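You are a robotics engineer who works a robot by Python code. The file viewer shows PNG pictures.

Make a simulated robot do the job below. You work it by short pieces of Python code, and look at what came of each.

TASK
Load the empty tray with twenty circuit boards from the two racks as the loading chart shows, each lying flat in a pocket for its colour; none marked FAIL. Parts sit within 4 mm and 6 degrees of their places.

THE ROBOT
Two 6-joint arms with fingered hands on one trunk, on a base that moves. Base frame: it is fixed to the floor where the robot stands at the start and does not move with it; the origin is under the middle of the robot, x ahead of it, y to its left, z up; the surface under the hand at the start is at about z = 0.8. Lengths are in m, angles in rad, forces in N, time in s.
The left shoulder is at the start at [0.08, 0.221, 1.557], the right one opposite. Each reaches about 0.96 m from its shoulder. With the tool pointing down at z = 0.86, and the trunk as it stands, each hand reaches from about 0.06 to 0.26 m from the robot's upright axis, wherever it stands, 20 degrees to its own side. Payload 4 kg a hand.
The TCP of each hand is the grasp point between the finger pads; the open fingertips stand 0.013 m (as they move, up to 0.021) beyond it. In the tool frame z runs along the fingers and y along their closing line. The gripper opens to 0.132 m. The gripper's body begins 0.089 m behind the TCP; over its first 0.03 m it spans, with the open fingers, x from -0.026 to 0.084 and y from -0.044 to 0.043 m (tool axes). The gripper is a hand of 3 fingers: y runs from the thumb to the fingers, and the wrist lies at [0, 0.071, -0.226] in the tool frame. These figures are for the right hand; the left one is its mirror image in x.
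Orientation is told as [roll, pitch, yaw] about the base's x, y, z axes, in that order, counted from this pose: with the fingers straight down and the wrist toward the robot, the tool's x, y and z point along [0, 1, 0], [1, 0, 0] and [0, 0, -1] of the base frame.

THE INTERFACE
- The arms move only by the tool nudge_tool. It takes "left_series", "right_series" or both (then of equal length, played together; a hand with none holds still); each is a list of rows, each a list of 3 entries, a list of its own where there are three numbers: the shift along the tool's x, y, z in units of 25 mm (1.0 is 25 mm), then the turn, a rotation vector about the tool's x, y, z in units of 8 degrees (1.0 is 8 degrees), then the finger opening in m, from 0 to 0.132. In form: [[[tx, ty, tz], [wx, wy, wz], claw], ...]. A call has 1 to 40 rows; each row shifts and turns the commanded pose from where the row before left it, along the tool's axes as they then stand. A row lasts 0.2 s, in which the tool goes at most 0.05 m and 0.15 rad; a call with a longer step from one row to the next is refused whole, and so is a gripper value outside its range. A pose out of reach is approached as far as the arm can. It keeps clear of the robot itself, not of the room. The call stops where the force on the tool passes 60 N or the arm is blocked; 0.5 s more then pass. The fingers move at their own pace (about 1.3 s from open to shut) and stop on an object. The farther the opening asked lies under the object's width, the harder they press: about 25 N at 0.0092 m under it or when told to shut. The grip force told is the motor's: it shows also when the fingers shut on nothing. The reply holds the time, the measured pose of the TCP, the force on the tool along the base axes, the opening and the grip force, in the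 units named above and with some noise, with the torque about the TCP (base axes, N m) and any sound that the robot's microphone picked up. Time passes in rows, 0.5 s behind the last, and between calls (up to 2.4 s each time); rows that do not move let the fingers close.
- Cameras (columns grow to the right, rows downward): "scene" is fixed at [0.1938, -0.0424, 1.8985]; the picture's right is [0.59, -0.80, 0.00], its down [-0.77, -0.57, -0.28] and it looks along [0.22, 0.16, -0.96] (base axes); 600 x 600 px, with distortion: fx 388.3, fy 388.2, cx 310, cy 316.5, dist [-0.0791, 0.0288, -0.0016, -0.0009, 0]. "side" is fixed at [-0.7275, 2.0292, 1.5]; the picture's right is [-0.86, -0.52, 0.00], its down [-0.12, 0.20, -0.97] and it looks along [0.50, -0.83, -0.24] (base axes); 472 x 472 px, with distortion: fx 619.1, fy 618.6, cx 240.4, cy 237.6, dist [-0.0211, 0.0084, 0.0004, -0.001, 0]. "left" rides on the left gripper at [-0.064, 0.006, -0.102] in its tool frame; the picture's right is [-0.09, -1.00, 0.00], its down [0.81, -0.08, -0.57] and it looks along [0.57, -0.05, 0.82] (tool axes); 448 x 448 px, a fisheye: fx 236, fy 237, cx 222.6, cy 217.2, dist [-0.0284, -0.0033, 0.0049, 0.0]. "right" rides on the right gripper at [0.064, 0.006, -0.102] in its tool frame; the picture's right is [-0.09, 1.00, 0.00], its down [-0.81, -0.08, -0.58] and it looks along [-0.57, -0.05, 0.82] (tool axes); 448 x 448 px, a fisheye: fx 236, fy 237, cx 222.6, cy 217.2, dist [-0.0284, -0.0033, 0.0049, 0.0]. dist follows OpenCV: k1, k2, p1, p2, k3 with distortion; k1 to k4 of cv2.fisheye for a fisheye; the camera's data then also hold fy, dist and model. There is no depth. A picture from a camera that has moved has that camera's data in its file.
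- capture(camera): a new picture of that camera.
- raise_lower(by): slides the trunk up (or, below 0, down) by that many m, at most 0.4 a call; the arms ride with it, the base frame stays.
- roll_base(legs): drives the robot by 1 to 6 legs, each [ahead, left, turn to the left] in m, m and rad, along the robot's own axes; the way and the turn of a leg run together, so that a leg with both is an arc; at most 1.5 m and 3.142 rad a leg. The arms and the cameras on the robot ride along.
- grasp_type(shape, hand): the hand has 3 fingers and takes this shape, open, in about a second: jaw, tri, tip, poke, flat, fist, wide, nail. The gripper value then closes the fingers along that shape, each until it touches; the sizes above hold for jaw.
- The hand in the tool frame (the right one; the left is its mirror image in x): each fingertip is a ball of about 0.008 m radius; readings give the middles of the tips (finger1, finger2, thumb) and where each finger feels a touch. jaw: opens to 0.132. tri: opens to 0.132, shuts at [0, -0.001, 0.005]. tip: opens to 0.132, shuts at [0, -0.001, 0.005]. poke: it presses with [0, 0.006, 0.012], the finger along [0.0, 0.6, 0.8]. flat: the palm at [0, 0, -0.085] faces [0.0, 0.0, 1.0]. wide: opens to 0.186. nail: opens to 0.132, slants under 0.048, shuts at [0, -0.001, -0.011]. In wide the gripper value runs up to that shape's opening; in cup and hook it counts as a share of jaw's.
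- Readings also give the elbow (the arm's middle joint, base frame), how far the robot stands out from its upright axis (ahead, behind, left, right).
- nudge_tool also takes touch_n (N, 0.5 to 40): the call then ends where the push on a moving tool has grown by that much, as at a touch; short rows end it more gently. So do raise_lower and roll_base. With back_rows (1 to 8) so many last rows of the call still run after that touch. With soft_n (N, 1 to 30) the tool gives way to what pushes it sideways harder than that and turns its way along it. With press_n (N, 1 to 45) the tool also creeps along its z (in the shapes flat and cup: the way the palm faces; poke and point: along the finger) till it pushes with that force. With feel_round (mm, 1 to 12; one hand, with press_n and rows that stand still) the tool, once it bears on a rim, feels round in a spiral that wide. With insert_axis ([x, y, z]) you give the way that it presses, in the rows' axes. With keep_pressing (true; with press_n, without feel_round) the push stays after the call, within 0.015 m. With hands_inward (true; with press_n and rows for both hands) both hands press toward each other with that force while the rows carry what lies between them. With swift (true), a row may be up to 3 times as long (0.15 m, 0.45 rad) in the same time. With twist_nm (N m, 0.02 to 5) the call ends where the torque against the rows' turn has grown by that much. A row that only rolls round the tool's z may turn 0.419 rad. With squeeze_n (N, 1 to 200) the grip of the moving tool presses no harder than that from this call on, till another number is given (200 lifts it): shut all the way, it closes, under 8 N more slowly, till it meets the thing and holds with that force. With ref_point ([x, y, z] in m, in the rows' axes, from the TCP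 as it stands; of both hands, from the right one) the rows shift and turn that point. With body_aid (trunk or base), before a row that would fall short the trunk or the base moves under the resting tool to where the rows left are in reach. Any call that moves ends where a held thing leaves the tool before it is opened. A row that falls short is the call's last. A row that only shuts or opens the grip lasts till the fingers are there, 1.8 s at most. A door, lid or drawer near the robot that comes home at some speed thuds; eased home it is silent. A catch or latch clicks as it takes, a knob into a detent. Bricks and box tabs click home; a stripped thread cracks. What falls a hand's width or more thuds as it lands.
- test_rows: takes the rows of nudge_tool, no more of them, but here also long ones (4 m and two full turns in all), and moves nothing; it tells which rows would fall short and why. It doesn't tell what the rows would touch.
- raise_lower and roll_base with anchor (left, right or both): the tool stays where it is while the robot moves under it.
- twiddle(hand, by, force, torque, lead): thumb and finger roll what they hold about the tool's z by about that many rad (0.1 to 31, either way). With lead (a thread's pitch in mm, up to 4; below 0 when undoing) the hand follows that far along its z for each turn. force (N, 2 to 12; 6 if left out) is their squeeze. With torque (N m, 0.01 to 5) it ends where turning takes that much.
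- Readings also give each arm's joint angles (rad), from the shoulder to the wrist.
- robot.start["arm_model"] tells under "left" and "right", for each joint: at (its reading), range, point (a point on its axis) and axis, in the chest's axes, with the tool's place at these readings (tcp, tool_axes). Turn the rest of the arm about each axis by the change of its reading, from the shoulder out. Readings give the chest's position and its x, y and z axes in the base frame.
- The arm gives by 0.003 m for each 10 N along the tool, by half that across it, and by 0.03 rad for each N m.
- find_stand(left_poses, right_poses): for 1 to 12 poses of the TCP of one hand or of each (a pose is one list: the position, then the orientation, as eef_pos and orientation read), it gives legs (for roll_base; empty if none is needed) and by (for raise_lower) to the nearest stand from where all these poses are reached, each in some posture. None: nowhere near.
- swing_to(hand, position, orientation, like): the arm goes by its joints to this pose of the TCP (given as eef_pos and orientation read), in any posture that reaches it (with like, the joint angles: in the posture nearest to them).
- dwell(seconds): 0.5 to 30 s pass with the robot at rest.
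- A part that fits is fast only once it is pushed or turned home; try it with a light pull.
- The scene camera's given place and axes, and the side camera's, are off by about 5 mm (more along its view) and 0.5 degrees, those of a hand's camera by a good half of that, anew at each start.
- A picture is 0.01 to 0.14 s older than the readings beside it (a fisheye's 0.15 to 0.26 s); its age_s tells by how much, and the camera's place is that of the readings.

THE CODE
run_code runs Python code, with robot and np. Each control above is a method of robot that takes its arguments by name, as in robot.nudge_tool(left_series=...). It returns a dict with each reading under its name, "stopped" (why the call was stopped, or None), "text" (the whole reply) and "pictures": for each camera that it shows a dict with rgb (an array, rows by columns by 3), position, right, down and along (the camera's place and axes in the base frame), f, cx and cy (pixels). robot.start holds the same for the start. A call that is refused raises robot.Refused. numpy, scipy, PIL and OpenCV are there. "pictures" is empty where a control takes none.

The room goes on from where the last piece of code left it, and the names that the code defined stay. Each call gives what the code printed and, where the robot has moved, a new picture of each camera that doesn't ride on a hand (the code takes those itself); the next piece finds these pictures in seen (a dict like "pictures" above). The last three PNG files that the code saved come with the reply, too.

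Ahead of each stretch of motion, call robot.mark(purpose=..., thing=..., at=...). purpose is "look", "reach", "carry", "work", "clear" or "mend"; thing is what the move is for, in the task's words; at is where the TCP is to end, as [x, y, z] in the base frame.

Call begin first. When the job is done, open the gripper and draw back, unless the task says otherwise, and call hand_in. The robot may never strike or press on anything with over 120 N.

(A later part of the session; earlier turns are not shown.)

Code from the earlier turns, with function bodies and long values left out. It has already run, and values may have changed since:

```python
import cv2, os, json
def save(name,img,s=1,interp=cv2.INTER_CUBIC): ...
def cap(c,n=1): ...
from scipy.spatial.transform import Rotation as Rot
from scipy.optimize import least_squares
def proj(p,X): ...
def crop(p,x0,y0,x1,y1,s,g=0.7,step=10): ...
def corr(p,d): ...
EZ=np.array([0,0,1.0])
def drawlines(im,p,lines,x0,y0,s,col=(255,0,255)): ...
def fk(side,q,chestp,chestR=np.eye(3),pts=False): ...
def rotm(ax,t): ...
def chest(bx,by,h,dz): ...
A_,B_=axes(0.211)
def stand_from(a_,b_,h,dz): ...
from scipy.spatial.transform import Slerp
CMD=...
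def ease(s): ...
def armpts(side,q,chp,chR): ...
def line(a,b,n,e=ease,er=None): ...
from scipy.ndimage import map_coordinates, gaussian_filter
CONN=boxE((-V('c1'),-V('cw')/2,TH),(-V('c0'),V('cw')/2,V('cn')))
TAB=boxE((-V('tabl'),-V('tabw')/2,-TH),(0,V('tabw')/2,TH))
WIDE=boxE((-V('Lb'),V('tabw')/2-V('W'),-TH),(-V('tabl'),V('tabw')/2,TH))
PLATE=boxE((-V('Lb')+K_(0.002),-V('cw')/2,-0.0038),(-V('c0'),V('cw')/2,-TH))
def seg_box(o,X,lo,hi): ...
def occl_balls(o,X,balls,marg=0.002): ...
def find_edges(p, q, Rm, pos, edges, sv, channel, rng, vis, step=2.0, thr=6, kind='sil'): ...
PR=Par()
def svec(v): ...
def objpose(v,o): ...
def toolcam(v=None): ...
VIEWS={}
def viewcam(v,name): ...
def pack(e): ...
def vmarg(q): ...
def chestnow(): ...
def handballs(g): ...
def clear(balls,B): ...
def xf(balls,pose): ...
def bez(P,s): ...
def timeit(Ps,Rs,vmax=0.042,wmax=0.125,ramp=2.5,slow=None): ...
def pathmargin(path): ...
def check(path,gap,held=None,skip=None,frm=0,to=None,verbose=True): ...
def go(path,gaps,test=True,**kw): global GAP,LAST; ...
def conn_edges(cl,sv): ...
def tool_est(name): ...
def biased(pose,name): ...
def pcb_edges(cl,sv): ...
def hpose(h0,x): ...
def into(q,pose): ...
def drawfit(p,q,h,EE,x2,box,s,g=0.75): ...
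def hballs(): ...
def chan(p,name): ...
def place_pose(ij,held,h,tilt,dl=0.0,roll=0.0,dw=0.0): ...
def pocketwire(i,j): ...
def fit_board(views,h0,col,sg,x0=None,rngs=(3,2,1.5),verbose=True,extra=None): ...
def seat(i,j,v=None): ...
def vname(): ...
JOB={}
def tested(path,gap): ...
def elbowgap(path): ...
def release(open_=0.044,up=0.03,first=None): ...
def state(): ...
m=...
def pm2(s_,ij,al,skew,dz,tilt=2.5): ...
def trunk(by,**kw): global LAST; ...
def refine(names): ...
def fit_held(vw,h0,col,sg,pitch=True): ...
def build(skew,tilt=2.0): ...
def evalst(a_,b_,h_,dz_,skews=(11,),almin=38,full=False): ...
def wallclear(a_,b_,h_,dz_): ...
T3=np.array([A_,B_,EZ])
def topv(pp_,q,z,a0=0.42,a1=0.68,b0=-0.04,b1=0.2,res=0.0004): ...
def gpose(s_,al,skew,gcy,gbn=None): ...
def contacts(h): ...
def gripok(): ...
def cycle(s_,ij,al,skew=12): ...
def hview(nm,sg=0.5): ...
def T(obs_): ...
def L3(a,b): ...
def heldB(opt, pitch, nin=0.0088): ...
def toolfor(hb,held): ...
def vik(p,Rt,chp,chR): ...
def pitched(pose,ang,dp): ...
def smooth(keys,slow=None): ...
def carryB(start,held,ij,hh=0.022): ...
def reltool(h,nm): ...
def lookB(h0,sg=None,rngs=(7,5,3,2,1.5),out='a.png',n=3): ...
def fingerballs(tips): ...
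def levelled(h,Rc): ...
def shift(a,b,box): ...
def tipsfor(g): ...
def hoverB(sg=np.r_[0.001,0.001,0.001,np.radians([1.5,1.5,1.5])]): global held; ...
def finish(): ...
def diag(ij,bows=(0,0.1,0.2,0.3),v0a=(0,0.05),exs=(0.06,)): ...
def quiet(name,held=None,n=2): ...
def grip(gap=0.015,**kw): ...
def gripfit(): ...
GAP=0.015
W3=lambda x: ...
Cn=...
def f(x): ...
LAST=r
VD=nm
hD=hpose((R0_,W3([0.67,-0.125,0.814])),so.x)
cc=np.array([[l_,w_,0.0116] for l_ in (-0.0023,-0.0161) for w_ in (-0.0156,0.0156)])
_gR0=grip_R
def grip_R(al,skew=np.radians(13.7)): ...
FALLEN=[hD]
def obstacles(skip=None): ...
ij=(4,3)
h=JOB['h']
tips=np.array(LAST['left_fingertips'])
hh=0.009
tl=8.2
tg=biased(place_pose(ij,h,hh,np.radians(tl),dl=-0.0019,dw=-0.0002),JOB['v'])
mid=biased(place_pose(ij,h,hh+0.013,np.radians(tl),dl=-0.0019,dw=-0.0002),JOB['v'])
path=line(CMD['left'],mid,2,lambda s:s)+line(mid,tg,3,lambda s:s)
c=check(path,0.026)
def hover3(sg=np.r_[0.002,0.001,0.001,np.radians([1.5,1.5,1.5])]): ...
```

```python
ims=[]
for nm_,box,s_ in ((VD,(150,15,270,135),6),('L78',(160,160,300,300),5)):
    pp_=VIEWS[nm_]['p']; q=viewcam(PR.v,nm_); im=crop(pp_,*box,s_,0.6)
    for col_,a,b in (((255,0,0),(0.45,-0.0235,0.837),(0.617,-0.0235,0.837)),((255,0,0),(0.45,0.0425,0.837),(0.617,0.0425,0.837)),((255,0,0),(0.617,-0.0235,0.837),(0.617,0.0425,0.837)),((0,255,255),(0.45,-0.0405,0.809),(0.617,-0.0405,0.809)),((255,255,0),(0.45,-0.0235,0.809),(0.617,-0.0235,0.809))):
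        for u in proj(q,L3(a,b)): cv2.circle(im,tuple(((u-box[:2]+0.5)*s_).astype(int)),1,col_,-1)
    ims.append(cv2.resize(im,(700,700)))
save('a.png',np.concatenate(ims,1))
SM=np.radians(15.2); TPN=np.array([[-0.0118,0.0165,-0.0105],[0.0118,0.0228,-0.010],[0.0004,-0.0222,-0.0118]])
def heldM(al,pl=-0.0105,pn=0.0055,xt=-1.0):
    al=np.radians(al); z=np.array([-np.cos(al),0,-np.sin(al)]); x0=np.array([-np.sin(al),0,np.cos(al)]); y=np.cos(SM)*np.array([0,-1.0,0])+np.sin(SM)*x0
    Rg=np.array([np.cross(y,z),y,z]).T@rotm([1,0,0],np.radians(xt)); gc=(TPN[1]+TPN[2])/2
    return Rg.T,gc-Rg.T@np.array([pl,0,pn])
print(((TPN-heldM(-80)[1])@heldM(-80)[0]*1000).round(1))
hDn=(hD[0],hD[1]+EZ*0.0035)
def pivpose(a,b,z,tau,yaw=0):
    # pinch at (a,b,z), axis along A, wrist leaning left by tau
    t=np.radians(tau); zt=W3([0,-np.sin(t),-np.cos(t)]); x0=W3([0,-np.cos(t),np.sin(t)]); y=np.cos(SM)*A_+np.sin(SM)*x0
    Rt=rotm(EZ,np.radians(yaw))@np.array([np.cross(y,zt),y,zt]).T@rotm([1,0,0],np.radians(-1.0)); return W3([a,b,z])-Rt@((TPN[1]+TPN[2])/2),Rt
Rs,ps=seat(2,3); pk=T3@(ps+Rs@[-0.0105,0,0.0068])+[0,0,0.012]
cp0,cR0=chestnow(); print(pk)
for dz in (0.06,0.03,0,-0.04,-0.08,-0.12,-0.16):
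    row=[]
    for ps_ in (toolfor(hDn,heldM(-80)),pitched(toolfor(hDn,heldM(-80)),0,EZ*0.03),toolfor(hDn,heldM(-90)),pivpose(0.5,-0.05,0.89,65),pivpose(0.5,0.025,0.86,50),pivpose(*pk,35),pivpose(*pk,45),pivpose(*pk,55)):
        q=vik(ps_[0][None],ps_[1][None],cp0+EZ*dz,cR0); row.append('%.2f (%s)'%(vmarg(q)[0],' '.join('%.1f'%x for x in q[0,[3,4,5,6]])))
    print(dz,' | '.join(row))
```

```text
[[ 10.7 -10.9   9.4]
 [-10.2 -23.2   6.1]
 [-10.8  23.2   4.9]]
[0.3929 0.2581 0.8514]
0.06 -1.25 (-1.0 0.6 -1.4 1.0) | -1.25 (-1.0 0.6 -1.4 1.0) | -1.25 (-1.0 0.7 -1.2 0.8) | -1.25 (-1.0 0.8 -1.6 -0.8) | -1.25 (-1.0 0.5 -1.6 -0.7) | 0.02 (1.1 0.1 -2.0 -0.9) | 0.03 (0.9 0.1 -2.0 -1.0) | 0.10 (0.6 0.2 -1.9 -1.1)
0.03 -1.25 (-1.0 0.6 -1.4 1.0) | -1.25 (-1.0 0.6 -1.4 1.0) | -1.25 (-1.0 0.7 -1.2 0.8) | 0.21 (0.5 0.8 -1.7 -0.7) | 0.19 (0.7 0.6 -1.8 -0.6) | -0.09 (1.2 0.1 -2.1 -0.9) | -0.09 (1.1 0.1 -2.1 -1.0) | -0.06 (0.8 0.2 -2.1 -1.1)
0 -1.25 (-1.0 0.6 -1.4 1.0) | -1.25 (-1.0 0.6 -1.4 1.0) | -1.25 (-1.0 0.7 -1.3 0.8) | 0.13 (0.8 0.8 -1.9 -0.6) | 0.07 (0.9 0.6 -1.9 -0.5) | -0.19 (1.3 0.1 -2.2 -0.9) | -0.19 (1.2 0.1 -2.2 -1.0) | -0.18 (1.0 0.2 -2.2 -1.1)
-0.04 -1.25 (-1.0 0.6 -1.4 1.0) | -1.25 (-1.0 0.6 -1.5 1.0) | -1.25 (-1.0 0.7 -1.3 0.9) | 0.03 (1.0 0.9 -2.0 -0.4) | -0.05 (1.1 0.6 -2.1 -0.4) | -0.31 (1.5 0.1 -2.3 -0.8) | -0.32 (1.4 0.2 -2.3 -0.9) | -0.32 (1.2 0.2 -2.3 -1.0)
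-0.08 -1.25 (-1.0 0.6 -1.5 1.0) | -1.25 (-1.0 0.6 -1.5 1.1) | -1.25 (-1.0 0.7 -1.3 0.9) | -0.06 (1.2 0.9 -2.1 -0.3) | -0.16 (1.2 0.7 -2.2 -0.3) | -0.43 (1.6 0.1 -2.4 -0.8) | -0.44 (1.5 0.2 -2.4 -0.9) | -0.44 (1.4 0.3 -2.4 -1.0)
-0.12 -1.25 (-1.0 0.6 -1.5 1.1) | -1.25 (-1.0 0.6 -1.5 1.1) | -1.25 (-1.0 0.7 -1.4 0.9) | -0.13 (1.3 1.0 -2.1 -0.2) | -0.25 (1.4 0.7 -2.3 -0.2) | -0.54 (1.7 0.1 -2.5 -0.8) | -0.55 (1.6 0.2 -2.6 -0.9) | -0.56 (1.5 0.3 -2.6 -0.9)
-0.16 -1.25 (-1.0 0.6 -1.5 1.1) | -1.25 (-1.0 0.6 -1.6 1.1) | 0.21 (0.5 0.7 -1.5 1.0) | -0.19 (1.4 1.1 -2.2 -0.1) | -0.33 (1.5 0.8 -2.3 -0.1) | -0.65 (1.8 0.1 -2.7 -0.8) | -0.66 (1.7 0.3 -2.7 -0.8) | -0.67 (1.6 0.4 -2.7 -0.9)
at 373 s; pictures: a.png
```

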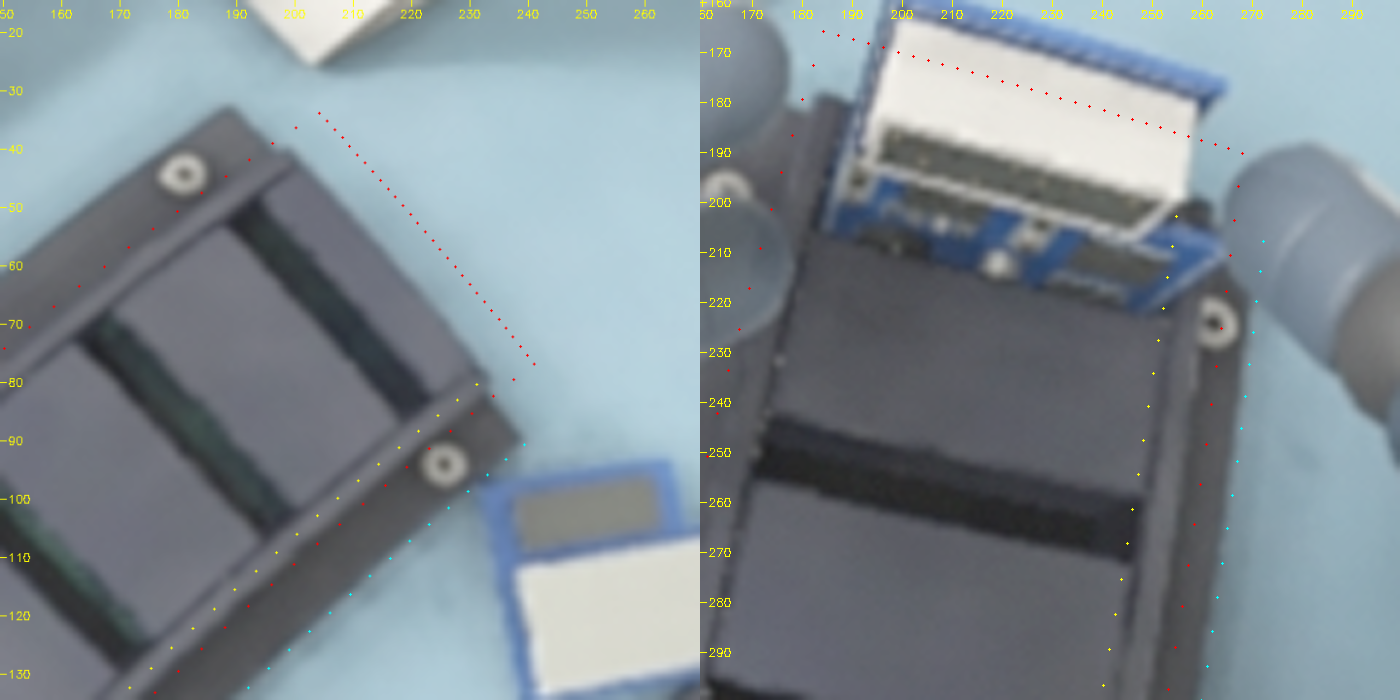

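```python
D_=cap('side',8); qDs=corr(D_,PR.v['m_side']); S_=cap('scene',6); qS_=corr(S_,PR.v['m_scene'])
im=crop(D_,200,255,440,472,4,0.6)
def dots(im,q,pts,box,s_,col_):
    for u in proj(q,pts): cv2.circle(im,tuple(((u-box[:2]+0.5)*s_).astype(int)),1,col_,-1)
for a_,b_ in ((0.21,-0.30),(0.21,0.72),(0.82,-0.30)): dots(im,qDs,L3((a_,b_,0),(a_,b_,0.76)),np.array([200,255]),4,(255,0,0))
save('a.png',im)
save('b.png',topv(S_,qS_,0.2,-0.45,0.35,-0.5,0.4,0.001))
def keyposes(tp=10):
    return [toolfor(hDn,heldM(-80-tp)),pitched(toolfor(hDn,heldM(-80-tp)),0,EZ*0.035)],[pivpose(0.47,-0.05,0.885,65),pivpose(0.47,0.025,0.855,50)],[pivpose(*pk,40),pivpose(*pk,55),pivpose(*(pk+[0,0,0.03]),50)]
def mg(ps_,st_): 
    cp_,cR=chest(*stand_from(*st_)); return float(vmarg(vik(np.array([a for a,_ in ps_]),np.array([b for _,b in ps_]),cp_+[-0.003,0.003,0],cR)).min())
for a_ in (-0.05,0,0.03,0.06):
  for tp in (0,10,20):
    kp=keyposes(tp); print(a_,tp,' '.join('%.2f:[%s]'%(dz,' '.join('%.2f'%mg(k,(a_,0,0,dz)) for k in kp)) for dz in (0.025,-0.02,-0.07,-0.12,-0.17,-0.22,-0.27)))
```

```text
-0.05 0 0.03:[-1.25 -1.25 -1.25] -0.02:[-1.25 0.21 -0.13] -0.07:[-1.25 0.03 -0.30] -0.12:[-1.25 -0.11 -0.45] -0.17:[-1.25 -0.23 -0.59] -0.22:[-1.25 -0.33 -0.73] -0.27:[-1.25 -0.42 -0.85]
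-0.05 10 0.03:[-1.25 -1.25 -1.25] -0.02:[-1.25 0.21 -0.13] -0.07:[-1.25 0.03 -0.30] -0.12:[-1.25 -0.11 -0.45] -0.17:[-1.25 -0.23 -0.59] -0.22:[0.11 -0.33 -0.73] -0.27:[0.26 -0.42 -0.85]
-0.05 20 0.03:[-1.25 -1.25 -1.25] -0.02:[-1.25 0.21 -0.13] -0.07:[-1.25 0.03 -0.30] -0.12:[-1.25 -0.11 -0.45] -0.17:[0.26 -0.23 -0.59] -0.22:[0.43 -0.33 -0.73] -0.27:[0.32 -0.42 -0.85]
0 0 0.03:[-1.25 0.17 -0.01] -0.02:[-1.25 0.14 -0.18] -0.07:[-1.25 -0.01 -0.34] -0.12:[-1.25 -0.14 -0.49] -0.17:[-1.25 -0.25 -0.63] -0.22:[0.25 -0.35 -0.77] -0.27:[0.12 -0.44 -0.91]
0 10 0.03:[-1.25 0.17 -0.01] -0.02:[-1.25 0.14 -0.18] -0.07:[-1.25 -0.01 -0.34] -0.12:[-1.25 -0.14 -0.49] -0.17:[0.40 -0.25 -0.63] -0.22:[0.28 -0.35 -0.77] -0.27:[0.17 -0.44 -0.91]
0 20 0.03:[-1.25 0.17 -0.01] -0.02:[-1.25 0.14 -0.18] -0.07:[-1.25 -0.01 -0.34] -0.12:[0.42 -0.14 -0.49] -0.17:[0.47 -0.25 -0.63] -0.22:[0.36 -0.35 -0.77] -0.27:[0.25 -0.44 -0.91]
0.03 0 0.03:[-1.25 0.27 -0.04] -0.02:[-1.25 0.12 -0.20] -0.07:[-1.25 -0.02 -0.35] -0.12:[-1.25 -0.14 -0.50] -0.17:[0.28 -0.25 -0.64] -0.22:[0.18 -0.35 -0.79] -0.27:[0.07 -0.44 -0.93]
0.03 10 0.03:[-1.25 0.27 -0.04] -0.02:[-1.25 0.12 -0.20] -0.07:[-1.25 -0.02 -0.35] -0.12:[0.35 -0.14 -0.50] -0.17:[0.36 -0.25 -0.64] -0.22:[0.24 -0.35 -0.79] -0.27:[0.14 -0.44 -0.93]
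0.03 20 0.03:[-1.25 0.27 -0.04] -0.02:[-1.25 0.12 -0.20] -0.07:[0.27 -0.02 -0.35] -0.12:[0.57 -0.14 -0.50] -0.17:[0.44 -0.25 -0.64] -0.22:[0.33 -0.35 -0.79] -0.27:[0.23 -0.44 -0.93]
0.06 0 0.03:[-1.25 0.24 -0.05] -0.02:[-1.25 0.11 -0.20] -0.07:[-1.25 -0.03 -0.36] -0.12:[0.19 -0.14 -0.50] -0.17:[0.26 -0.25 -0.65] -0.22:[0.14 -0.35 -0.80] -0.27:[0.04 -0.44 -0.95]
0.06 10 0.03:[-1.25 0.24 -0.05] -0.02:[-1.25 0.11 -0.20] -0.07:[0.18 -0.03 -0.36] -0.12:[0.45 -0.14 -0.50] -0.17:[0.32 -0.25 -0.65] -0.22:[0.21 -0.35 -0.80] -0.27:[0.11 -0.44 -0.95]
0.06 20 0.03:[-1.25 0.24 -0.05] -0.02:[-1.25 0.11 -0.20] -0.07:[0.53 -0.03 -0.36] -0.12:[0.54 -0.14 -0.50] -0.17:[0.43 -0.25 -0.65] -0.22:[0.32 -0.35 -0.80] -0.27:[0.21 -0.44 -0.95]
at 373 s; pictures: a.png, b.png
```

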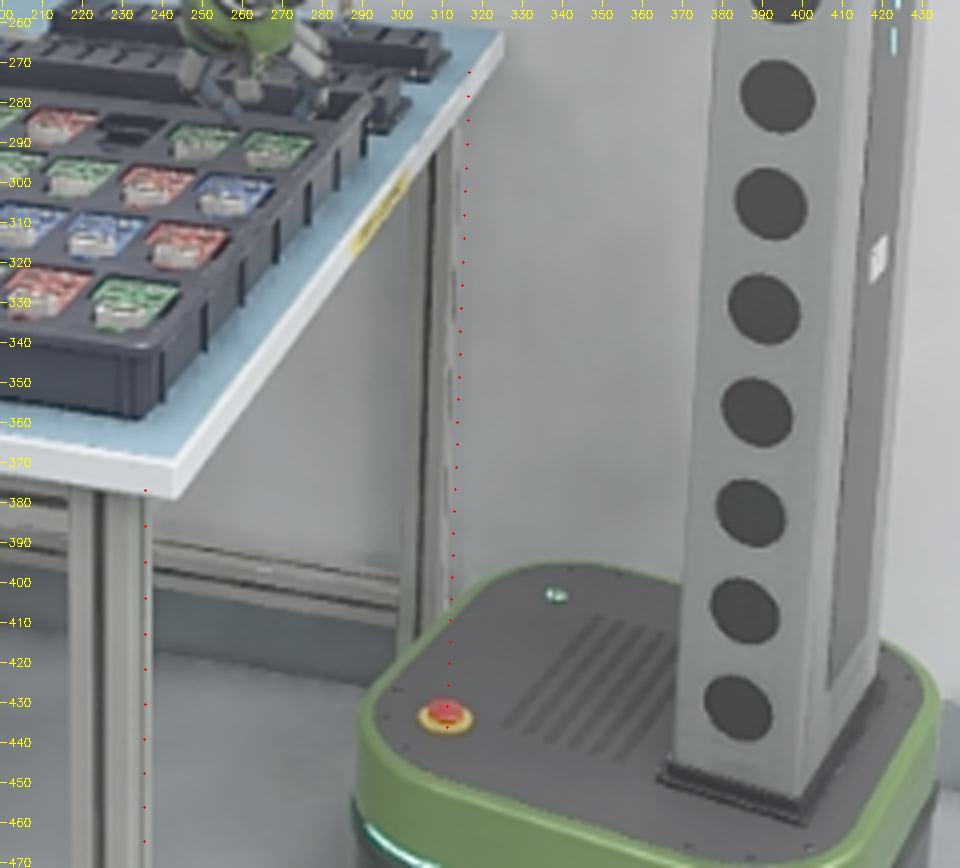

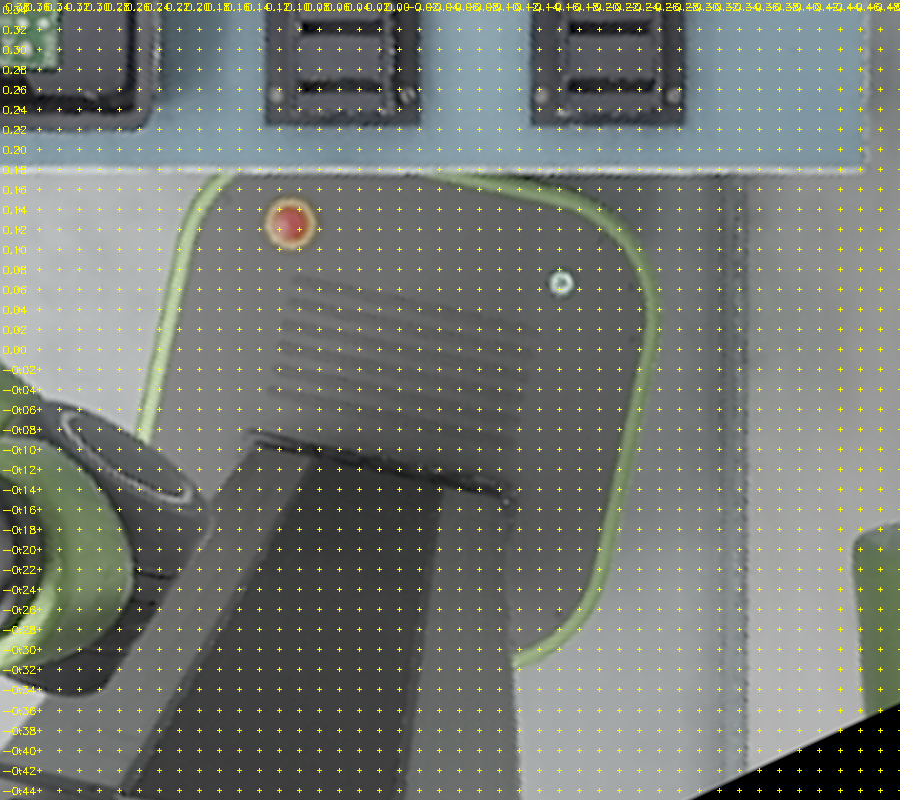

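```python
TPN=np.array([[-0.0118,0.0228,-0.010],[0.0118,0.0165,-0.0105],[0.0003,-0.0222,-0.0118]]); GCN=(TPN[0]+TPN[2])/2; XTN=-1.3
def heldN(al,pl=-0.0105,pn=0.0055):
    Rg=_gR0(np.radians(al),SM)@rotm([1,0,0],np.radians(XTN)); return Rg.T,GCN-Rg.T@np.array([pl,0,pn])
print(((TPN-heldN(-90)[1])@heldN(-90)[0]*1000).round(1))
def pivpose(a,b,z,tau,yaw=0):
    t=np.radians(tau); zt=W3([0,-np.sin(t),-np.cos(t)]); x0=W3([0,-np.cos(t),np.sin(t)]); y=-np.cos(SM)*A_+np.sin(SM)*x0
    Rt=rotm(EZ,np.radians(yaw))@np.array([np.cross(y,zt),y,zt]).T@rotm([1,0,0],np.radians(XTN)); return W3([a,b,z])-Rt@GCN,Rt
def qs_(ps_,st_):
    cp_,cR=chest(*stand_from(*st_)); q=vik(ps_[0][None],ps_[1][None],cp_+[-0.003,0.003,0],cR); return '%.2f(%s)'%(vmarg(q)[0],' '.join('%.1f'%x for x in q[0,[3,4,5,6]]))
for a_ in (-0.05,0.0):
  for dz in (-0.13,-0.17,-0.21,-0.25,-0.29):
    print('pick',a_,dz,' | '.join(qs_(toolfor(hDn,heldN(-80-tp)),(a_,0,0,dz)) for tp in (5,10,15,20)))
for a_ in (-0.05,):
 for dz in (0,-0.066,-0.13,-0.21):
  for aa in (0.28,0.33,0.39):
    print('rim',dz,aa,' | '.join(qs_(ps_,(a_,0,0,dz)) for ps_ in (pivpose(aa,0.075,0.915,70),pivpose(aa,0.11,0.915,55),pivpose(aa,0.15,0.90,30),pivpose(aa,0.16,0.896,40))))
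  print('lay',dz,' | '.join(qs_(pivpose(pk[0],pk[1],0.857,t_),(a_,0,0,dz)) for t_ in (45,55,60)))
```

```text
[[-10.4  23.3   5.9]
 [ 10.7  11.    5.5]
 [-10.6 -23.3   5.1]]
pick -0.05 -0.13 -1.25(-1.0 -0.6 -1.4 -1.0) | -1.25(-1.0 -0.7 -1.3 -0.9) | -1.25(-1.0 -0.7 -1.2 -0.8) | -1.25(-1.0 -0.7 -1.1 -0.8)
pick -0.05 -0.17 -1.25(-1.0 -0.6 -1.4 -1.0) | -1.25(-1.0 -0.7 -1.3 -0.9) | -1.25(-1.0 -0.7 -1.2 -0.9) | 0.31(0.6 -0.7 -1.3 -0.9)
pick -0.05 -0.21 -1.25(-1.0 -0.6 -1.4 -1.0) | 0.02(0.3 -0.7 -1.4 -1.0) | 0.38(0.6 -0.6 -1.5 -1.0) | 0.55(0.8 -0.7 -1.4 -1.0)
pick -0.05 -0.25 -0.01(0.2 -0.6 -1.5 -1.1) | 0.40(0.6 -0.6 -1.6 -1.1) | 0.43(0.8 -0.6 -1.6 -1.1) | 0.45(1.0 -0.7 -1.6 -1.1)
pick -0.05 -0.29 0.32(0.6 -0.6 -1.7 -1.2) | 0.31(0.8 -0.6 -1.7 -1.2) | 0.33(1.0 -0.6 -1.7 -1.2) | 0.36(1.1 -0.7 -1.6 -1.2)
pick 0.0 -0.13 -1.25(-1.0 -0.6 -1.4 -0.9) | -1.25(-1.0 -0.7 -1.3 -0.9) | 0.30(0.5 -0.7 -1.4 -0.9) | 0.47(0.7 -0.7 -1.3 -0.9)
pick 0.0 -0.17 0.08(0.3 -0.6 -1.5 -1.0) | 0.40(0.6 -0.6 -1.5 -1.0) | 0.51(0.8 -0.6 -1.5 -1.0) | 0.54(0.9 -0.7 -1.5 -1.0)
pick 0.0 -0.21 0.36(0.7 -0.6 -1.6 -1.1) | 0.37(0.9 -0.6 -1.6 -1.1) | 0.40(1.0 -0.6 -1.6 -1.1) | 0.44(1.1 -0.7 -1.6 -1.1)
pick 0.0 -0.25 0.25(0.9 -0.6 -1.8 -1.2) | 0.27(1.0 -0.6 -1.7 -1.2) | 0.30(1.1 -0.7 -1.7 -1.2) | 0.34(1.2 -0.7 -1.7 -1.1)
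pick 0.0 -0.29 0.15(1.0 -0.7 -1.9 -1.3) | 0.18(1.1 -0.7 -1.8 -1.3) | 0.21(1.2 -0.7 -1.8 -1.2) | 0.26(1.3 -0.7 -1.7 -1.2)
rim 0 0.28 0.23(1.5 1.3 -1.1 2.8) | 0.18(1.7 1.0 -1.1 2.8) | -0.04(1.9 0.6 -0.8 3.0) | 0.22(1.8 0.8 -1.0 2.8)
rim 0 0.33 0.16(1.5 1.3 -1.1 2.8) | 0.08(1.7 1.0 -1.0 2.9) | -0.15(1.8 0.5 -0.8 3.2) | 0.09(1.7 0.8 -1.0 2.9)
rim 0 0.39 0.11(1.4 1.3 -1.0 2.9) | -0.01(1.6 1.0 -1.0 3.0) | -0.23(1.7 0.5 -0.8 3.2) | -0.02(1.6 0.7 -0.9 3.0)
lay 0 0.35(1.3 0.9 -1.1 2.7) | 0.41(1.1 1.0 -1.2 2.6) | 0.44(1.0 1.1 -1.3 2.6)
rim -0.066 0.28 0.05(1.8 1.2 -1.2 3.0) | 0.02(2.0 1.0 -1.2 3.0) | -0.16(2.1 0.5 -0.9 3.2) | 0.08(2.0 0.8 -1.1 2.9)
rim -0.066 0.33 -0.04(1.7 1.2 -1.1 3.0) | -0.10(1.9 0.9 -1.1 3.1) | -0.26(2.0 0.4 -1.0 3.3) | -0.06(2.0 0.7 -1.1 3.1)
rim -0.066 0.39 -0.11(1.6 1.2 -1.1 3.1) | -0.19(1.8 0.9 -1.1 3.2) | -0.33(1.9 0.4 -1.0 3.3) | -0.16(1.8 0.7 -1.1 3.2)
lay -0.066 0.18(1.6 0.8 -1.2 2.8) | 0.21(1.4 1.0 -1.3 2.8) | 0.23(1.3 1.0 -1.4 2.8)
rim -0.13 0.28 -0.12(2.0 1.2 -1.3 3.1) | -0.13(2.2 0.9 -1.3 3.1) | -0.25(2.3 0.4 -1.1 3.3) | -0.05(2.2 0.7 -1.3 3.1)
rim -0.13 0.33 -0.22(2.0 1.1 -1.2 3.2) | -0.25(2.1 0.9 -1.2 3.3) | -0.35(2.2 0.4 -1.1 3.3) | -0.18(2.1 0.7 -1.2 3.2)
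rim -0.13 0.39 -0.30(1.8 1.1 -1.1 3.3) | -0.34(2.0 0.8 -1.2 3.3) | -0.41(2.1 0.4 -1.2 3.4) | -0.28(2.0 0.6 -1.2 3.3)
lay -0.13 0.03(1.8 0.8 -1.4 3.0) | 0.05(1.6 0.9 -1.4 3.0) | 0.06(1.6 1.0 -1.5 2.9)
rim -0.21 0.28 -0.32(2.3 1.1 -1.3 3.3) | -0.32(2.4 0.9 -1.4 3.3) | -0.36(2.5 0.4 -1.3 3.4) | -0.21(2.4 0.7 -1.4 3.2)
rim -0.21 0.33 -0.43(2.2 1.1 -1.3 3.4) | -0.44(2.3 0.8 -1.4 3.4) | -0.45(2.4 0.4 -1.4 3.4) | -0.33(2.4 0.6 -1.4 3.3)
rim -0.21 0.39 -0.52(2.1 1.0 -1.3 3.5) | -0.53(2.2 0.8 -1.4 3.5) | -0.50(2.3 0.3 -1.4 3.5) | -0.42(2.2 0.6 -1.4 3.4)
lay -0.21 -0.13(2.0 0.8 -1.5 3.1) | -0.14(1.9 0.9 -1.6 3.1) | -0.14(1.8 1.0 -1.6 3.1)
at 373 s; pictures: none, as the robot has not moved
```

```python
def fit_any(views,h0,sg,rngs=(4,3,2,1.5),verbose=True,thr=7):
    x=np.zeros(6+2*len(views)); sv=svec(PR.v); sgs=np.r_[sg,np.repeat([max(v[3],1e-3) for v in views],2)]
    for rng_ in rngs:
        Rh,ph=hpose(h0,x); EE=[]
        for vi,(p,q,balls,_) in enumerate(views):
            chan(p,'w'); f_=p['rgbf']
            if 'D' not in p['ch']: p['ch']['D']=gaussian_filter(f_[...,2]-0.5*f_[...,0]-0.5*f_[...,1],0.5)
            q=dict(q); q['cx']=q['cx']+x[6+2*vi]; q['cy']=q['cy']+x[7+2*vi]; cl=Rh.T@(q['position']-ph); hand=q['model']=='fisheye'
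            def vis(X,marg=0.001):
                uv=proj(q,X); ok=(uv.min(1)>5)&(uv.max(1)<p['rgb'].shape[0]-6)
                if hand: ok&=(uv[:,1]<372)&(np.hypot(uv[:,0]-q['cx'],uv[:,1]-q['cy'])<235)
                if balls is not None: ok&=~occl_balls(q['position'],X,balls,marg)
                for b in (CONN,TAB,WIDE,PLATE): ok&=~seg_box(cl,(X-ph)@Rh,b[0]@sv+0.0002,b[1]@sv-0.0002)
                return ok
            e=find_edges(p,q,Rh,ph,pcb_edges(cl,sv),sv,'D',rng_,vis,thr=thr); wt=[0.8 if hand else 0.5]*len(e)
            if hand and cl[2]>-0.02:
                e2=find_edges(p,q,Rh,ph,conn_edges(cl,sv),sv,'w',rng_,vis,thr=12); e+=e2; wt+=[0.6]*len(e2)
            EE.append((pack(e),np.array(wt)) if e else None)
        def res(x):
            Rh,ph=hpose(h0,x); out=[]
            for vi,(p,q,_,_) in enumerate(views):
                if EE[vi] is None: continue
                e,wt=EE[vi]; out.append(((proj(q,(e['M']@sv)@Rh.T+ph)+x[6+2*vi:8+2*vi]-e['uv'])*e['nr']).sum(1)/wt)
            return np.concatenate(out) if out else np.zeros(0)
        for it in range(5):
            r0=res(x); J=np.array([(res(x+np.eye(len(x))[i]*1e-5)-r0)/1e-5 for i in range(len(x))]).T; w=1/(1+(r0/1.5)**2)
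            H=J.T@(J*w[:,None])+np.diag(1/sgs**2); x=x-np.linalg.solve(H,J.T@(w*r0)+x/sgs**2)
    sd=np.sqrt(np.diag(np.linalg.inv(H)))
    if verbose: print('  shift mm',(x[:3]*1000).round(1),'+-',(sd[:3]*1000).round(1),'rot',np.degrees(x[3:6]).round(1),'+-',np.degrees(sd[3:6]).round(1),'n',[0 if e is None else len(e[1]) for e in EE],'cost %.2f'%np.mean(np.log1p((r0/1.5)**2)*2.25),x[6:].round(1))
    return hpose(h0,x),x,EE,sd
vw=[hview(VD,0.5),hview('L109',1.5),(S_,qS_,None,0.3)]
hD2,x,EE,sd=fit_any(vw,hDn,np.r_[0.004,0.004,0.004,np.radians([2,2,3])]); print(T3@hD2[1],(T3@hD2[0]).round(3).tolist()); print(((cc@hD2[0].T+hD2[1])@T3.T)[:,2].round(4),((Cn@hD2[0].T+hD2[1])@T3.T)[:,2].round(4))
ims=[]
for k,v_ in enumerate(vw):
    c=proj(v_[1],hD2[1]+hD2[0]@[-0.04,-0.005,0]).astype(int); w_,s_=(60,4) if k<2 else (20,12)
    ims.append(drawfit(v_[0],v_[1],hD2,EE[k],x[6+2*k:8+2*k],np.r_[c-w_,c+w_],s_))
save('a.png',np.concatenate(ims,1))
EB,EZT=0.1195,0.860
def pivP(th,d=0.055): t=np.radians(th); return EB-d*np.cos(t)-0.0098*np.sin(t),EZT+d*np.sin(t)-0.0098*np.cos(t)
def pivkeys(aa): return [pivpose(aa,0.078,0.915,70)]+[pivpose(aa,*pivP(th),ta) for th,ta in ((90,70),(105,65),(120,60),(135,55),(148,50),(158,48))]
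for aa in (0.31,0.34,0.37,0.40):
    ks=[(a-EZ*0.09,b) for a,b in pivkeys(aa)]; print(aa,pathmargin(ks)[0].round(2),'elbow %.3f'%elbowgap(ks))
print(pathmargin([(a-EZ*0.09,b) for a,b in (pivpose(pk[0],pk[1],0.857,55),pivpose(pk[0],pk[1],0.875,52))])[0])
```

```text
shift mm [-3.   0.  -3.9] +- [0.7 0.7 0.8] rot [-0.7 -1.9 -0. ] +- [1.2 0.7 0.3] n [62, 40, 0] cost 0.21 [-0.1 -0.1  1.8  0.3  0.   0. ]
[ 0.6588 -0.111   0.8188] [[0.867, -0.485, 0.116], [-0.478, -0.874, -0.084], [0.143, 0.018, -0.99]]
[0.8067 0.8073 0.8048 0.8053] [0.8193 0.8199 0.8081 0.8072 0.8137 0.814 ]
0.31 [0.27 0.3  0.28 0.28 0.29 0.3  0.32] elbow 0.119
0.34 [0.24 0.27 0.24 0.24 0.24 0.24 0.26] elbow 0.142
0.37 [0.21 0.24 0.21 0.2  0.2  0.19 0.21] elbow 0.167
0.4 [0.2  0.23 0.19 0.17 0.17 0.16 0.17] elbow 0.193
[0.4971 0.4107]
at 373 s; pictures: a.png
```

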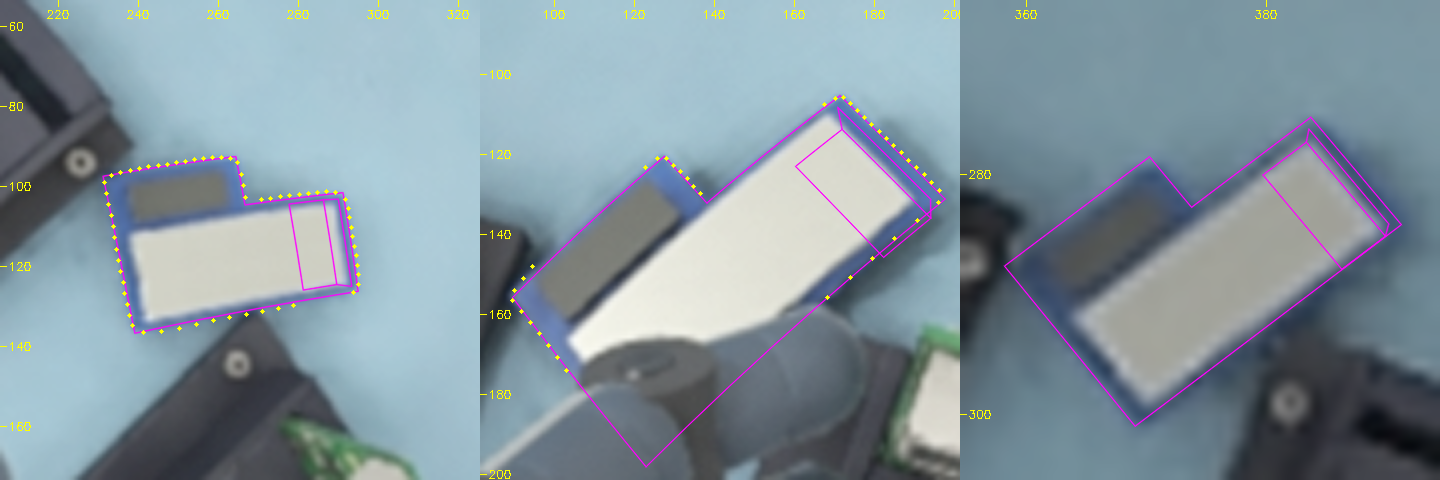

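```python
lh=(hD2[0][:,0]+hD[0][:,0])*[1,1,0]; lh/=np.linalg.norm(lh); pt9=np.radians(9.2)
lD=lh*np.cos(pt9)+EZ*np.sin(pt9); nD=lh*np.sin(pt9)-EZ*np.cos(pt9); RD=np.array([lD,np.cross(nD,lD),nD]).T
pDn=W3([0.6605,-0.112,0]); pDn[2]=0.802-(RD@[-0.0161,0,0.0116])[2]; hDn=(RD,pDn); FALLEN[:]=[(RD,pDn-EZ*0.003)]; print(T3@pDn)
gP=toolfor(hDn,heldN(-91,pn=0.0037)); DZP=-0.184
hvP=(gP[0]+EZ*0.027,gP[1]); high=(hvP[0]-EZ*DZP,hvP[1])
def jointflow(a,b,v0,v1,r0=0.0,r1=1.0,slow=None,dzb=0.0,bend=None):
    s=np.linspace(0,1,161); Ps=bez([a[0],a[0]+v0,b[0]+v1,b[0]],s); x=np.clip((s-r0)/(r1-r0),0,1); u=0.4*ease(x)+0.6*x
    qa,qb=vik(np.array([a[0],b[0]]),np.array([a[1],b[1]]),*chestnow()); uu=np.linspace(0,1,25); bend=np.zeros(7) if bend is None else np.array(bend)
    Rj=[fk('left',qa+(qb-qa)*x_+bend*np.sin(np.pi*x_),*chestnow())[1] for x_ in uu]; Rj[0]=a[1]; Rj[-1]=b[1]
    Rs=Slerp(uu,Rot.from_matrix(Rj))(u).as_matrix(); d=np.r_[0,np.cumsum(np.linalg.norm(np.diff(Ps,axis=0),axis=1))]
    path=timeit(Ps,Rs,slow=np.full(len(s),0.05) if slow is None else slow(d),ramp=2.0); path[-1]=b; return path
pathH=jointflow(CMD['left'],high,EZ*0.13+A_*0.08,-A_*0.1+B_*0.08,r0=0.04)
check(pathH,0.044); print(tested(pathH,0.044),elbowgap(pathH)); m,q=pathmargin(pathH); print(m.round(2)); print(q[::4].round(2))
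print(tested(pathH+[(high[0]-EZ*0.035,high[1])],0.044))
keepshape=LAST['left_shape']; LAST['left_shape']='nail'
try:
    for g_ in (0.046,0.03): print(g_,sorted([(round(float(v)*1000,1),k) for k,v in clear(xf(handballs(g_),gP),obstacles()).items()])[:4])
    hb=handballs(0.046); X=xf(hb,gP); Rm,pp_=objpose(PR.v,('rack',1)); print([ (k,round(float(clear(X[k:k+1],[b for b in obstacles() if b[0]=='rack'])['rack'])*1000)) for k in range(0,len(X)) if clear(X[k:k+1],[b for b in obstacles() if b[0]=='rack'])['rack']<0.012])
finally: LAST['left_shape']=keepshape
```

```text
[ 0.6605 -0.112   0.816 ]
rows 47 margin -0.07 hand [('rim', 20.6), ('conn', 27.8), ('insert', 32.4)] board [] arm [('rim', 162.4)] right arm 0.152
Traceback (most recent call last):
  File "code163", line 13, in <module>
    check(pathH,0.044); print(tested(pathH,0.044),elbowgap(pathH)); m,q=pathmargin(pathH); print(m.round(2)); print(q[::4].round(2))
                              ~~~~~~^^^^^^^^^^^^^
  File "code53", line 5, in tested
    tt=robot.test_rows(left_series=torows(CMD['left'],path,[gap]*len(path)))['text']; return 'every row' in tt,tt.split('\n')[0]
       ~~~~~~~~~~~~~~~^^^^^^^^^^^^^^^^^^^^^^^^^^^^^^^^^^^^^^^^^^^^^^^^^^^^^^
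Refused: the rows must be a list of 1 to 40 entries
at 373 s; pictures: none, as the robot has not moved
```

```python
qa,qb=vik(np.array([CMD['left'][0],high[0]]),np.array([CMD['left'][1],high[1]]),*chestnow()); print(qa.round(2),qb.round(2))
def midpose(u,pos,q5=None):
    # wrist angles part way, arm angles solved for the position
    q=qa+(qb-qa)*u
    if q5 is not None: q[5]=q5
    cp_,cR=chestnow(); f_=lambda x:fk('left',np.r_[x[0],x[1],0,x[2],q[4:]],cp_,cR)[0]-pos
    x=least_squares(f_,q[[0,1,3]]).x; q=np.r_[x[0],x[1],0,x[2],q[4:]]; return fk('left',q,cp_,cR),q
for q5 in (None,-1.6):
    mp,qm=midpose(0.55,W3([0.52,0.07,1.13]),q5); mp=(mp[0],mp[1]); print(qm.round(2),(T3@mp[1]).round(2).tolist())
    p1=jointflow(CMD['left'],mp,EZ*0.13+A_*0.06,-A_*0.08+B_*0.08-EZ*0.03,r0=0.04); check(p1,0.044); print(tested(p1,0.044),elbowgap(p1))
    p2=jointflow(mp,high,A_*0.04-B_*0.06,EZ*0.07); keep=CMD['left']; CMD['left']=mp; check(p2,0.046); CMD['left']=keep
    B=obstacles(); o={}
    for ps_ in [mp]+p2:
        for k,d in clear(xf(handballs(0.06),(ps_[0]+EZ*DZP,ps_[1])),B).items(): o[k]=min(o.get(k,9),d)
    print('   low clearance',sorted([(round(float(v)*1000),k) for k,v in o.items()])[:4],pathmargin(p2)[0].round(2))
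```

```text
[ 1.17 -0.41  0.    1.92  0.77 -1.48  2.61] [-0.38  0.81  0.    0.8  -0.65 -1.68 -1.21]
[-0.18 -0.17  0.    2.33 -0.01 -1.59  0.51] [[-0.05, 0.34, 0.94], [0.97, 0.25, -0.04], [-0.25, 0.9, -0.34]]
rows 31 margin 0.15 hand [('rim', 20.6), ('conn', 28.2), ('insert', 32.7)] board [] arm [('rim', 163.2)] right arm 0.238
(True, 'every row is in reach') 0.11301109131723312
rows 20 margin 0.13 hand [('chart', 134.0), ('rack', 165.3), ('fallen', 178.1)] board [] arm [('rim', 198.7)] right arm 0.153
   low clearance [(9, 'table'), (14, 'fallen'), (18, 'rack'), (67, 'rimR')] [0.25 0.28 0.33 0.29 0.25 0.22 0.19 0.17 0.15 0.14 0.13 0.13 0.14 0.15 0.16 0.19 0.22 0.27 0.31 0.33]
[-0.18 -0.17  0.    2.33 -0.01 -1.6   0.51] [[-0.05, 0.35, 0.94], [0.97, 0.25, -0.04], [-0.25, 0.9, -0.35]]
rows 31 margin 0.15 hand [('rim', 20.6), ('conn', 28.2), ('insert', 32.7)] board [] arm [('rim', 163.2)] right arm 0.237
(True, 'every row is in reach') 0.11314012470579068
rows 20 margin 0.13 hand [('chart', 134.0), ('rack', 165.3), ('fallen', 178.1)] board [] arm [('rim', 198.8)] right arm 0.153
   low clearance [(9, 'table'), (14, 'fallen'), (18, 'rack'), (67, 'rimR')] [0.25 0.28 0.32 0.28 0.24 0.21 0.19 0.17 0.15 0.14 0.13 0.13 0.13 0.14 0.16 0.19 0.22 0.27 0.31 0.33]
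at 373 s; pictures: scene, side
```

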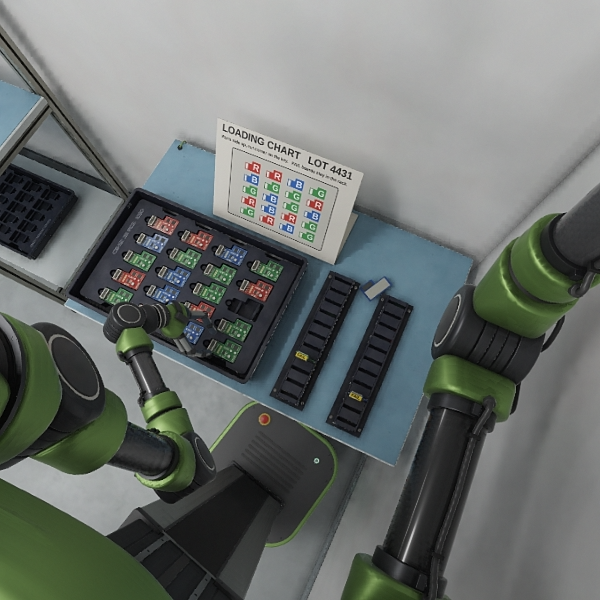

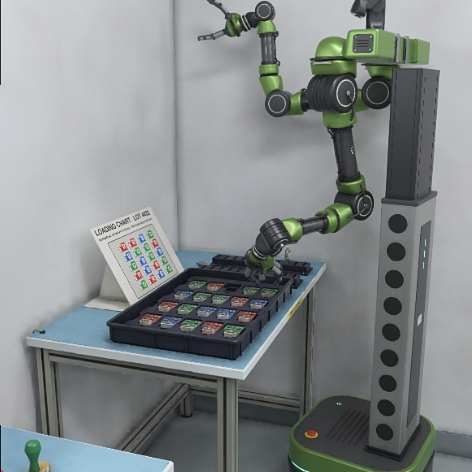

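```python
import inspect, types
fs=[(k,v) for k,v in list(globals().items()) if isinstance(v,types.FunctionType)]
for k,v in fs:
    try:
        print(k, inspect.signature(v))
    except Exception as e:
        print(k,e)
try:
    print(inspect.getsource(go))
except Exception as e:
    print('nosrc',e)
```

```text
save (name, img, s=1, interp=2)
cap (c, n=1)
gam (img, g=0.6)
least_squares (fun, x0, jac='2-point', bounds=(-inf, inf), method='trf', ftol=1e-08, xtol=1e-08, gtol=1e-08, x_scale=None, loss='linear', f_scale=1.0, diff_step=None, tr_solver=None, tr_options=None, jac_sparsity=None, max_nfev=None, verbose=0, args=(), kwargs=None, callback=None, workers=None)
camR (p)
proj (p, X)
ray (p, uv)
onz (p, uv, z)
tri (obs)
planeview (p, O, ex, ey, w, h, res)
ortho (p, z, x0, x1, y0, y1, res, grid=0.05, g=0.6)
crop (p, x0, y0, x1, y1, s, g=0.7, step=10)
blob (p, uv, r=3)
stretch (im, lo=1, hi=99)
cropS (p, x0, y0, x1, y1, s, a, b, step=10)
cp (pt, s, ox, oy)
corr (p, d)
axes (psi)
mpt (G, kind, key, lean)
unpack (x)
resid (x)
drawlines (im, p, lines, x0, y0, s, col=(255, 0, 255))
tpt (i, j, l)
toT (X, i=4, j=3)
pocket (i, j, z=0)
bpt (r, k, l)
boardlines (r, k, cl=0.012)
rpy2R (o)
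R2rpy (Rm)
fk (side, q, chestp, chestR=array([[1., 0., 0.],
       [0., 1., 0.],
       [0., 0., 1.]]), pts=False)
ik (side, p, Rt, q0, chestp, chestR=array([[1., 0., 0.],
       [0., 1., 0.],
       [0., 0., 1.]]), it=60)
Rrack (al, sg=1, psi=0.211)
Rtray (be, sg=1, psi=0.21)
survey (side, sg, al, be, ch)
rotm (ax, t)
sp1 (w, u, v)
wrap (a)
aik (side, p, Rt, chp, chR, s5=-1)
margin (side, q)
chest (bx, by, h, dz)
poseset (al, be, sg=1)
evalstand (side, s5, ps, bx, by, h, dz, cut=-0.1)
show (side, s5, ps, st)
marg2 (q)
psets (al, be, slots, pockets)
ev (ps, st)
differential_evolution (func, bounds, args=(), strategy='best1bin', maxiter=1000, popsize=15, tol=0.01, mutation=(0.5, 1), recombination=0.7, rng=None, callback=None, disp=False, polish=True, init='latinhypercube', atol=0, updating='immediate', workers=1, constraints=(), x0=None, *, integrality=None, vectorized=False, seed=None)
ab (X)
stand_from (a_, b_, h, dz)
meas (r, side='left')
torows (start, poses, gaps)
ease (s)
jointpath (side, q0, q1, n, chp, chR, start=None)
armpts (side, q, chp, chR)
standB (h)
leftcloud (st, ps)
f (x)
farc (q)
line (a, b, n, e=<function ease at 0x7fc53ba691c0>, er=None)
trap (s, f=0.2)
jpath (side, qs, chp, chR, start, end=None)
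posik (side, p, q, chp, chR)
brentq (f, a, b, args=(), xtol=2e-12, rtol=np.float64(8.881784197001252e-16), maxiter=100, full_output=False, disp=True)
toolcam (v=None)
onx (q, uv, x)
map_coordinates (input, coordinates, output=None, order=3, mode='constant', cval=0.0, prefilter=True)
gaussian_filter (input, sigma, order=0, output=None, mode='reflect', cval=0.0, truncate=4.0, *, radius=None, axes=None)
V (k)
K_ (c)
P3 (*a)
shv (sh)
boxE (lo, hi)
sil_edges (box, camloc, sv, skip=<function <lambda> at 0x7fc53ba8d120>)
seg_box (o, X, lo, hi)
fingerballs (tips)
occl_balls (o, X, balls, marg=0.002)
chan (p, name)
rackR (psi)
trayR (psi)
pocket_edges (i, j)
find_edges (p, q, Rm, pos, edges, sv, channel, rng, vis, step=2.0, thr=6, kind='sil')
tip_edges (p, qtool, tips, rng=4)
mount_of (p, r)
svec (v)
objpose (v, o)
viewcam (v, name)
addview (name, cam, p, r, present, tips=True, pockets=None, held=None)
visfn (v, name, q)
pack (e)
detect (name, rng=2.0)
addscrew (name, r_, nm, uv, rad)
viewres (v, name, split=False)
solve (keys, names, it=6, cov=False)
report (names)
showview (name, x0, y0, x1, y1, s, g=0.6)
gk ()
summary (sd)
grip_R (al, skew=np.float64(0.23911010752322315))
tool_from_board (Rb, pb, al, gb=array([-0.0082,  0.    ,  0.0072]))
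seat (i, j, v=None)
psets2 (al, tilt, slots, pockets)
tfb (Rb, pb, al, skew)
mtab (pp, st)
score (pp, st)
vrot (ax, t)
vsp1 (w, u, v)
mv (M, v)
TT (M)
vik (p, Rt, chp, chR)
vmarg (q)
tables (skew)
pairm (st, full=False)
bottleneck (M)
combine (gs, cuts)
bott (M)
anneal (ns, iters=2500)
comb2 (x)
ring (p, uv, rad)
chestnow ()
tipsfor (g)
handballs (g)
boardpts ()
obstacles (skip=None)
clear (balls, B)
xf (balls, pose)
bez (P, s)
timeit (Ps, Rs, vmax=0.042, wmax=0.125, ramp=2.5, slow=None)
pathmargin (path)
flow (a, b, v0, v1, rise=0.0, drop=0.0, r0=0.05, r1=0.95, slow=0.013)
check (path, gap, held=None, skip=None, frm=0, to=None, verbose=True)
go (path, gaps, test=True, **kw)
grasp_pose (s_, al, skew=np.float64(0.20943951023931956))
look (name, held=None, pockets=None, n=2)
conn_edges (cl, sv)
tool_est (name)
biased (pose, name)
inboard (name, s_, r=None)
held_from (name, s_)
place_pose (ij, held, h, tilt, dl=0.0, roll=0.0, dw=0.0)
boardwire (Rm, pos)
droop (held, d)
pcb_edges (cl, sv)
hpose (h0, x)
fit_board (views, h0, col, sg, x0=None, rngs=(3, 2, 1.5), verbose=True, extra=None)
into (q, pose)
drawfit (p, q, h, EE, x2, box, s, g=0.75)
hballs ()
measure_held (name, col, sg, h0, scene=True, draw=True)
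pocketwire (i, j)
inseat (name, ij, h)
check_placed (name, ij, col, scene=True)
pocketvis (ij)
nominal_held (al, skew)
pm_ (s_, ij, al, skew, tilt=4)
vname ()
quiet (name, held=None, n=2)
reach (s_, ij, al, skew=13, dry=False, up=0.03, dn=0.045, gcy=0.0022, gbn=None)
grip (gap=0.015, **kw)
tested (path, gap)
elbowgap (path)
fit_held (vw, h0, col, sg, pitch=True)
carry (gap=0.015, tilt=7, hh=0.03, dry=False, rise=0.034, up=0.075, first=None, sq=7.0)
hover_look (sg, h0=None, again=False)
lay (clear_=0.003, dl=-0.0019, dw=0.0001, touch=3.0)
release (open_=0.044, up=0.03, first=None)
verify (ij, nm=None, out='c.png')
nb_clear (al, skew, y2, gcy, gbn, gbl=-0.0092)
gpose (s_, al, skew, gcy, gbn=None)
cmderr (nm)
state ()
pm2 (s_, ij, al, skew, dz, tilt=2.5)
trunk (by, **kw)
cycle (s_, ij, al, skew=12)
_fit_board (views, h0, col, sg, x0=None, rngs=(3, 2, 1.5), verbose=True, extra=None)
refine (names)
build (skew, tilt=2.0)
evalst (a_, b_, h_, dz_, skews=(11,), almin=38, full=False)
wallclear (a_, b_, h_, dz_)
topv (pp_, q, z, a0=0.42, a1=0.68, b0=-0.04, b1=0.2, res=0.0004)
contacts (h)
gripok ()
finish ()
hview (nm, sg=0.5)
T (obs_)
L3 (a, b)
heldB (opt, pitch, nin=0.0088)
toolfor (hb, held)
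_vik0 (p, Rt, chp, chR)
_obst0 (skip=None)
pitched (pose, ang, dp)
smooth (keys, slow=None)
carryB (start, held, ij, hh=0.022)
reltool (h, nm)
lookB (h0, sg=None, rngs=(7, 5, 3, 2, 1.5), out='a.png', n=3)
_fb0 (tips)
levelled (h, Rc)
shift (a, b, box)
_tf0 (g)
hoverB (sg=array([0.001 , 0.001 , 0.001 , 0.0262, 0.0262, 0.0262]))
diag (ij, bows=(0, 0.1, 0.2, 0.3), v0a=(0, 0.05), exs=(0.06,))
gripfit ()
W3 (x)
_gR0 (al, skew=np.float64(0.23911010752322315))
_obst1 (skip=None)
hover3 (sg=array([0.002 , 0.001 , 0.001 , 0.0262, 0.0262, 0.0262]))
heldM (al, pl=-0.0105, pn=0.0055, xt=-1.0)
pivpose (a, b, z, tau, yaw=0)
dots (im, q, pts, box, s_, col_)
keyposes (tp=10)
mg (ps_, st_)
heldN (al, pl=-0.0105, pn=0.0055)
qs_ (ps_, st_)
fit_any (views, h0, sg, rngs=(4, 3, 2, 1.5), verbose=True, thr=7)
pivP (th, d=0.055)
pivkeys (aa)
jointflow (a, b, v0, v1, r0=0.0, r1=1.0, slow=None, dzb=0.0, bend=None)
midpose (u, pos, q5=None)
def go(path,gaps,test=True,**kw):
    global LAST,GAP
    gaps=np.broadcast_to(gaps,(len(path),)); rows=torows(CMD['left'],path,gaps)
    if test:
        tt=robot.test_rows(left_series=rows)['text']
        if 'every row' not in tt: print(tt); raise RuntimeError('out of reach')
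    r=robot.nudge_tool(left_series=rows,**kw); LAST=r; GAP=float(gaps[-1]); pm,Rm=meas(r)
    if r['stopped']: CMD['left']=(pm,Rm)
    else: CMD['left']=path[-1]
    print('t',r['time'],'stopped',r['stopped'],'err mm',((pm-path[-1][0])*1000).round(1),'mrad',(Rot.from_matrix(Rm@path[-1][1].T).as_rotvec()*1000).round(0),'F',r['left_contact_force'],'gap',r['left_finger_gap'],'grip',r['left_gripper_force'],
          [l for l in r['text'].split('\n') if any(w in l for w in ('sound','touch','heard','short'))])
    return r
at 373 s; pictures: none, as the robot has not moved
```

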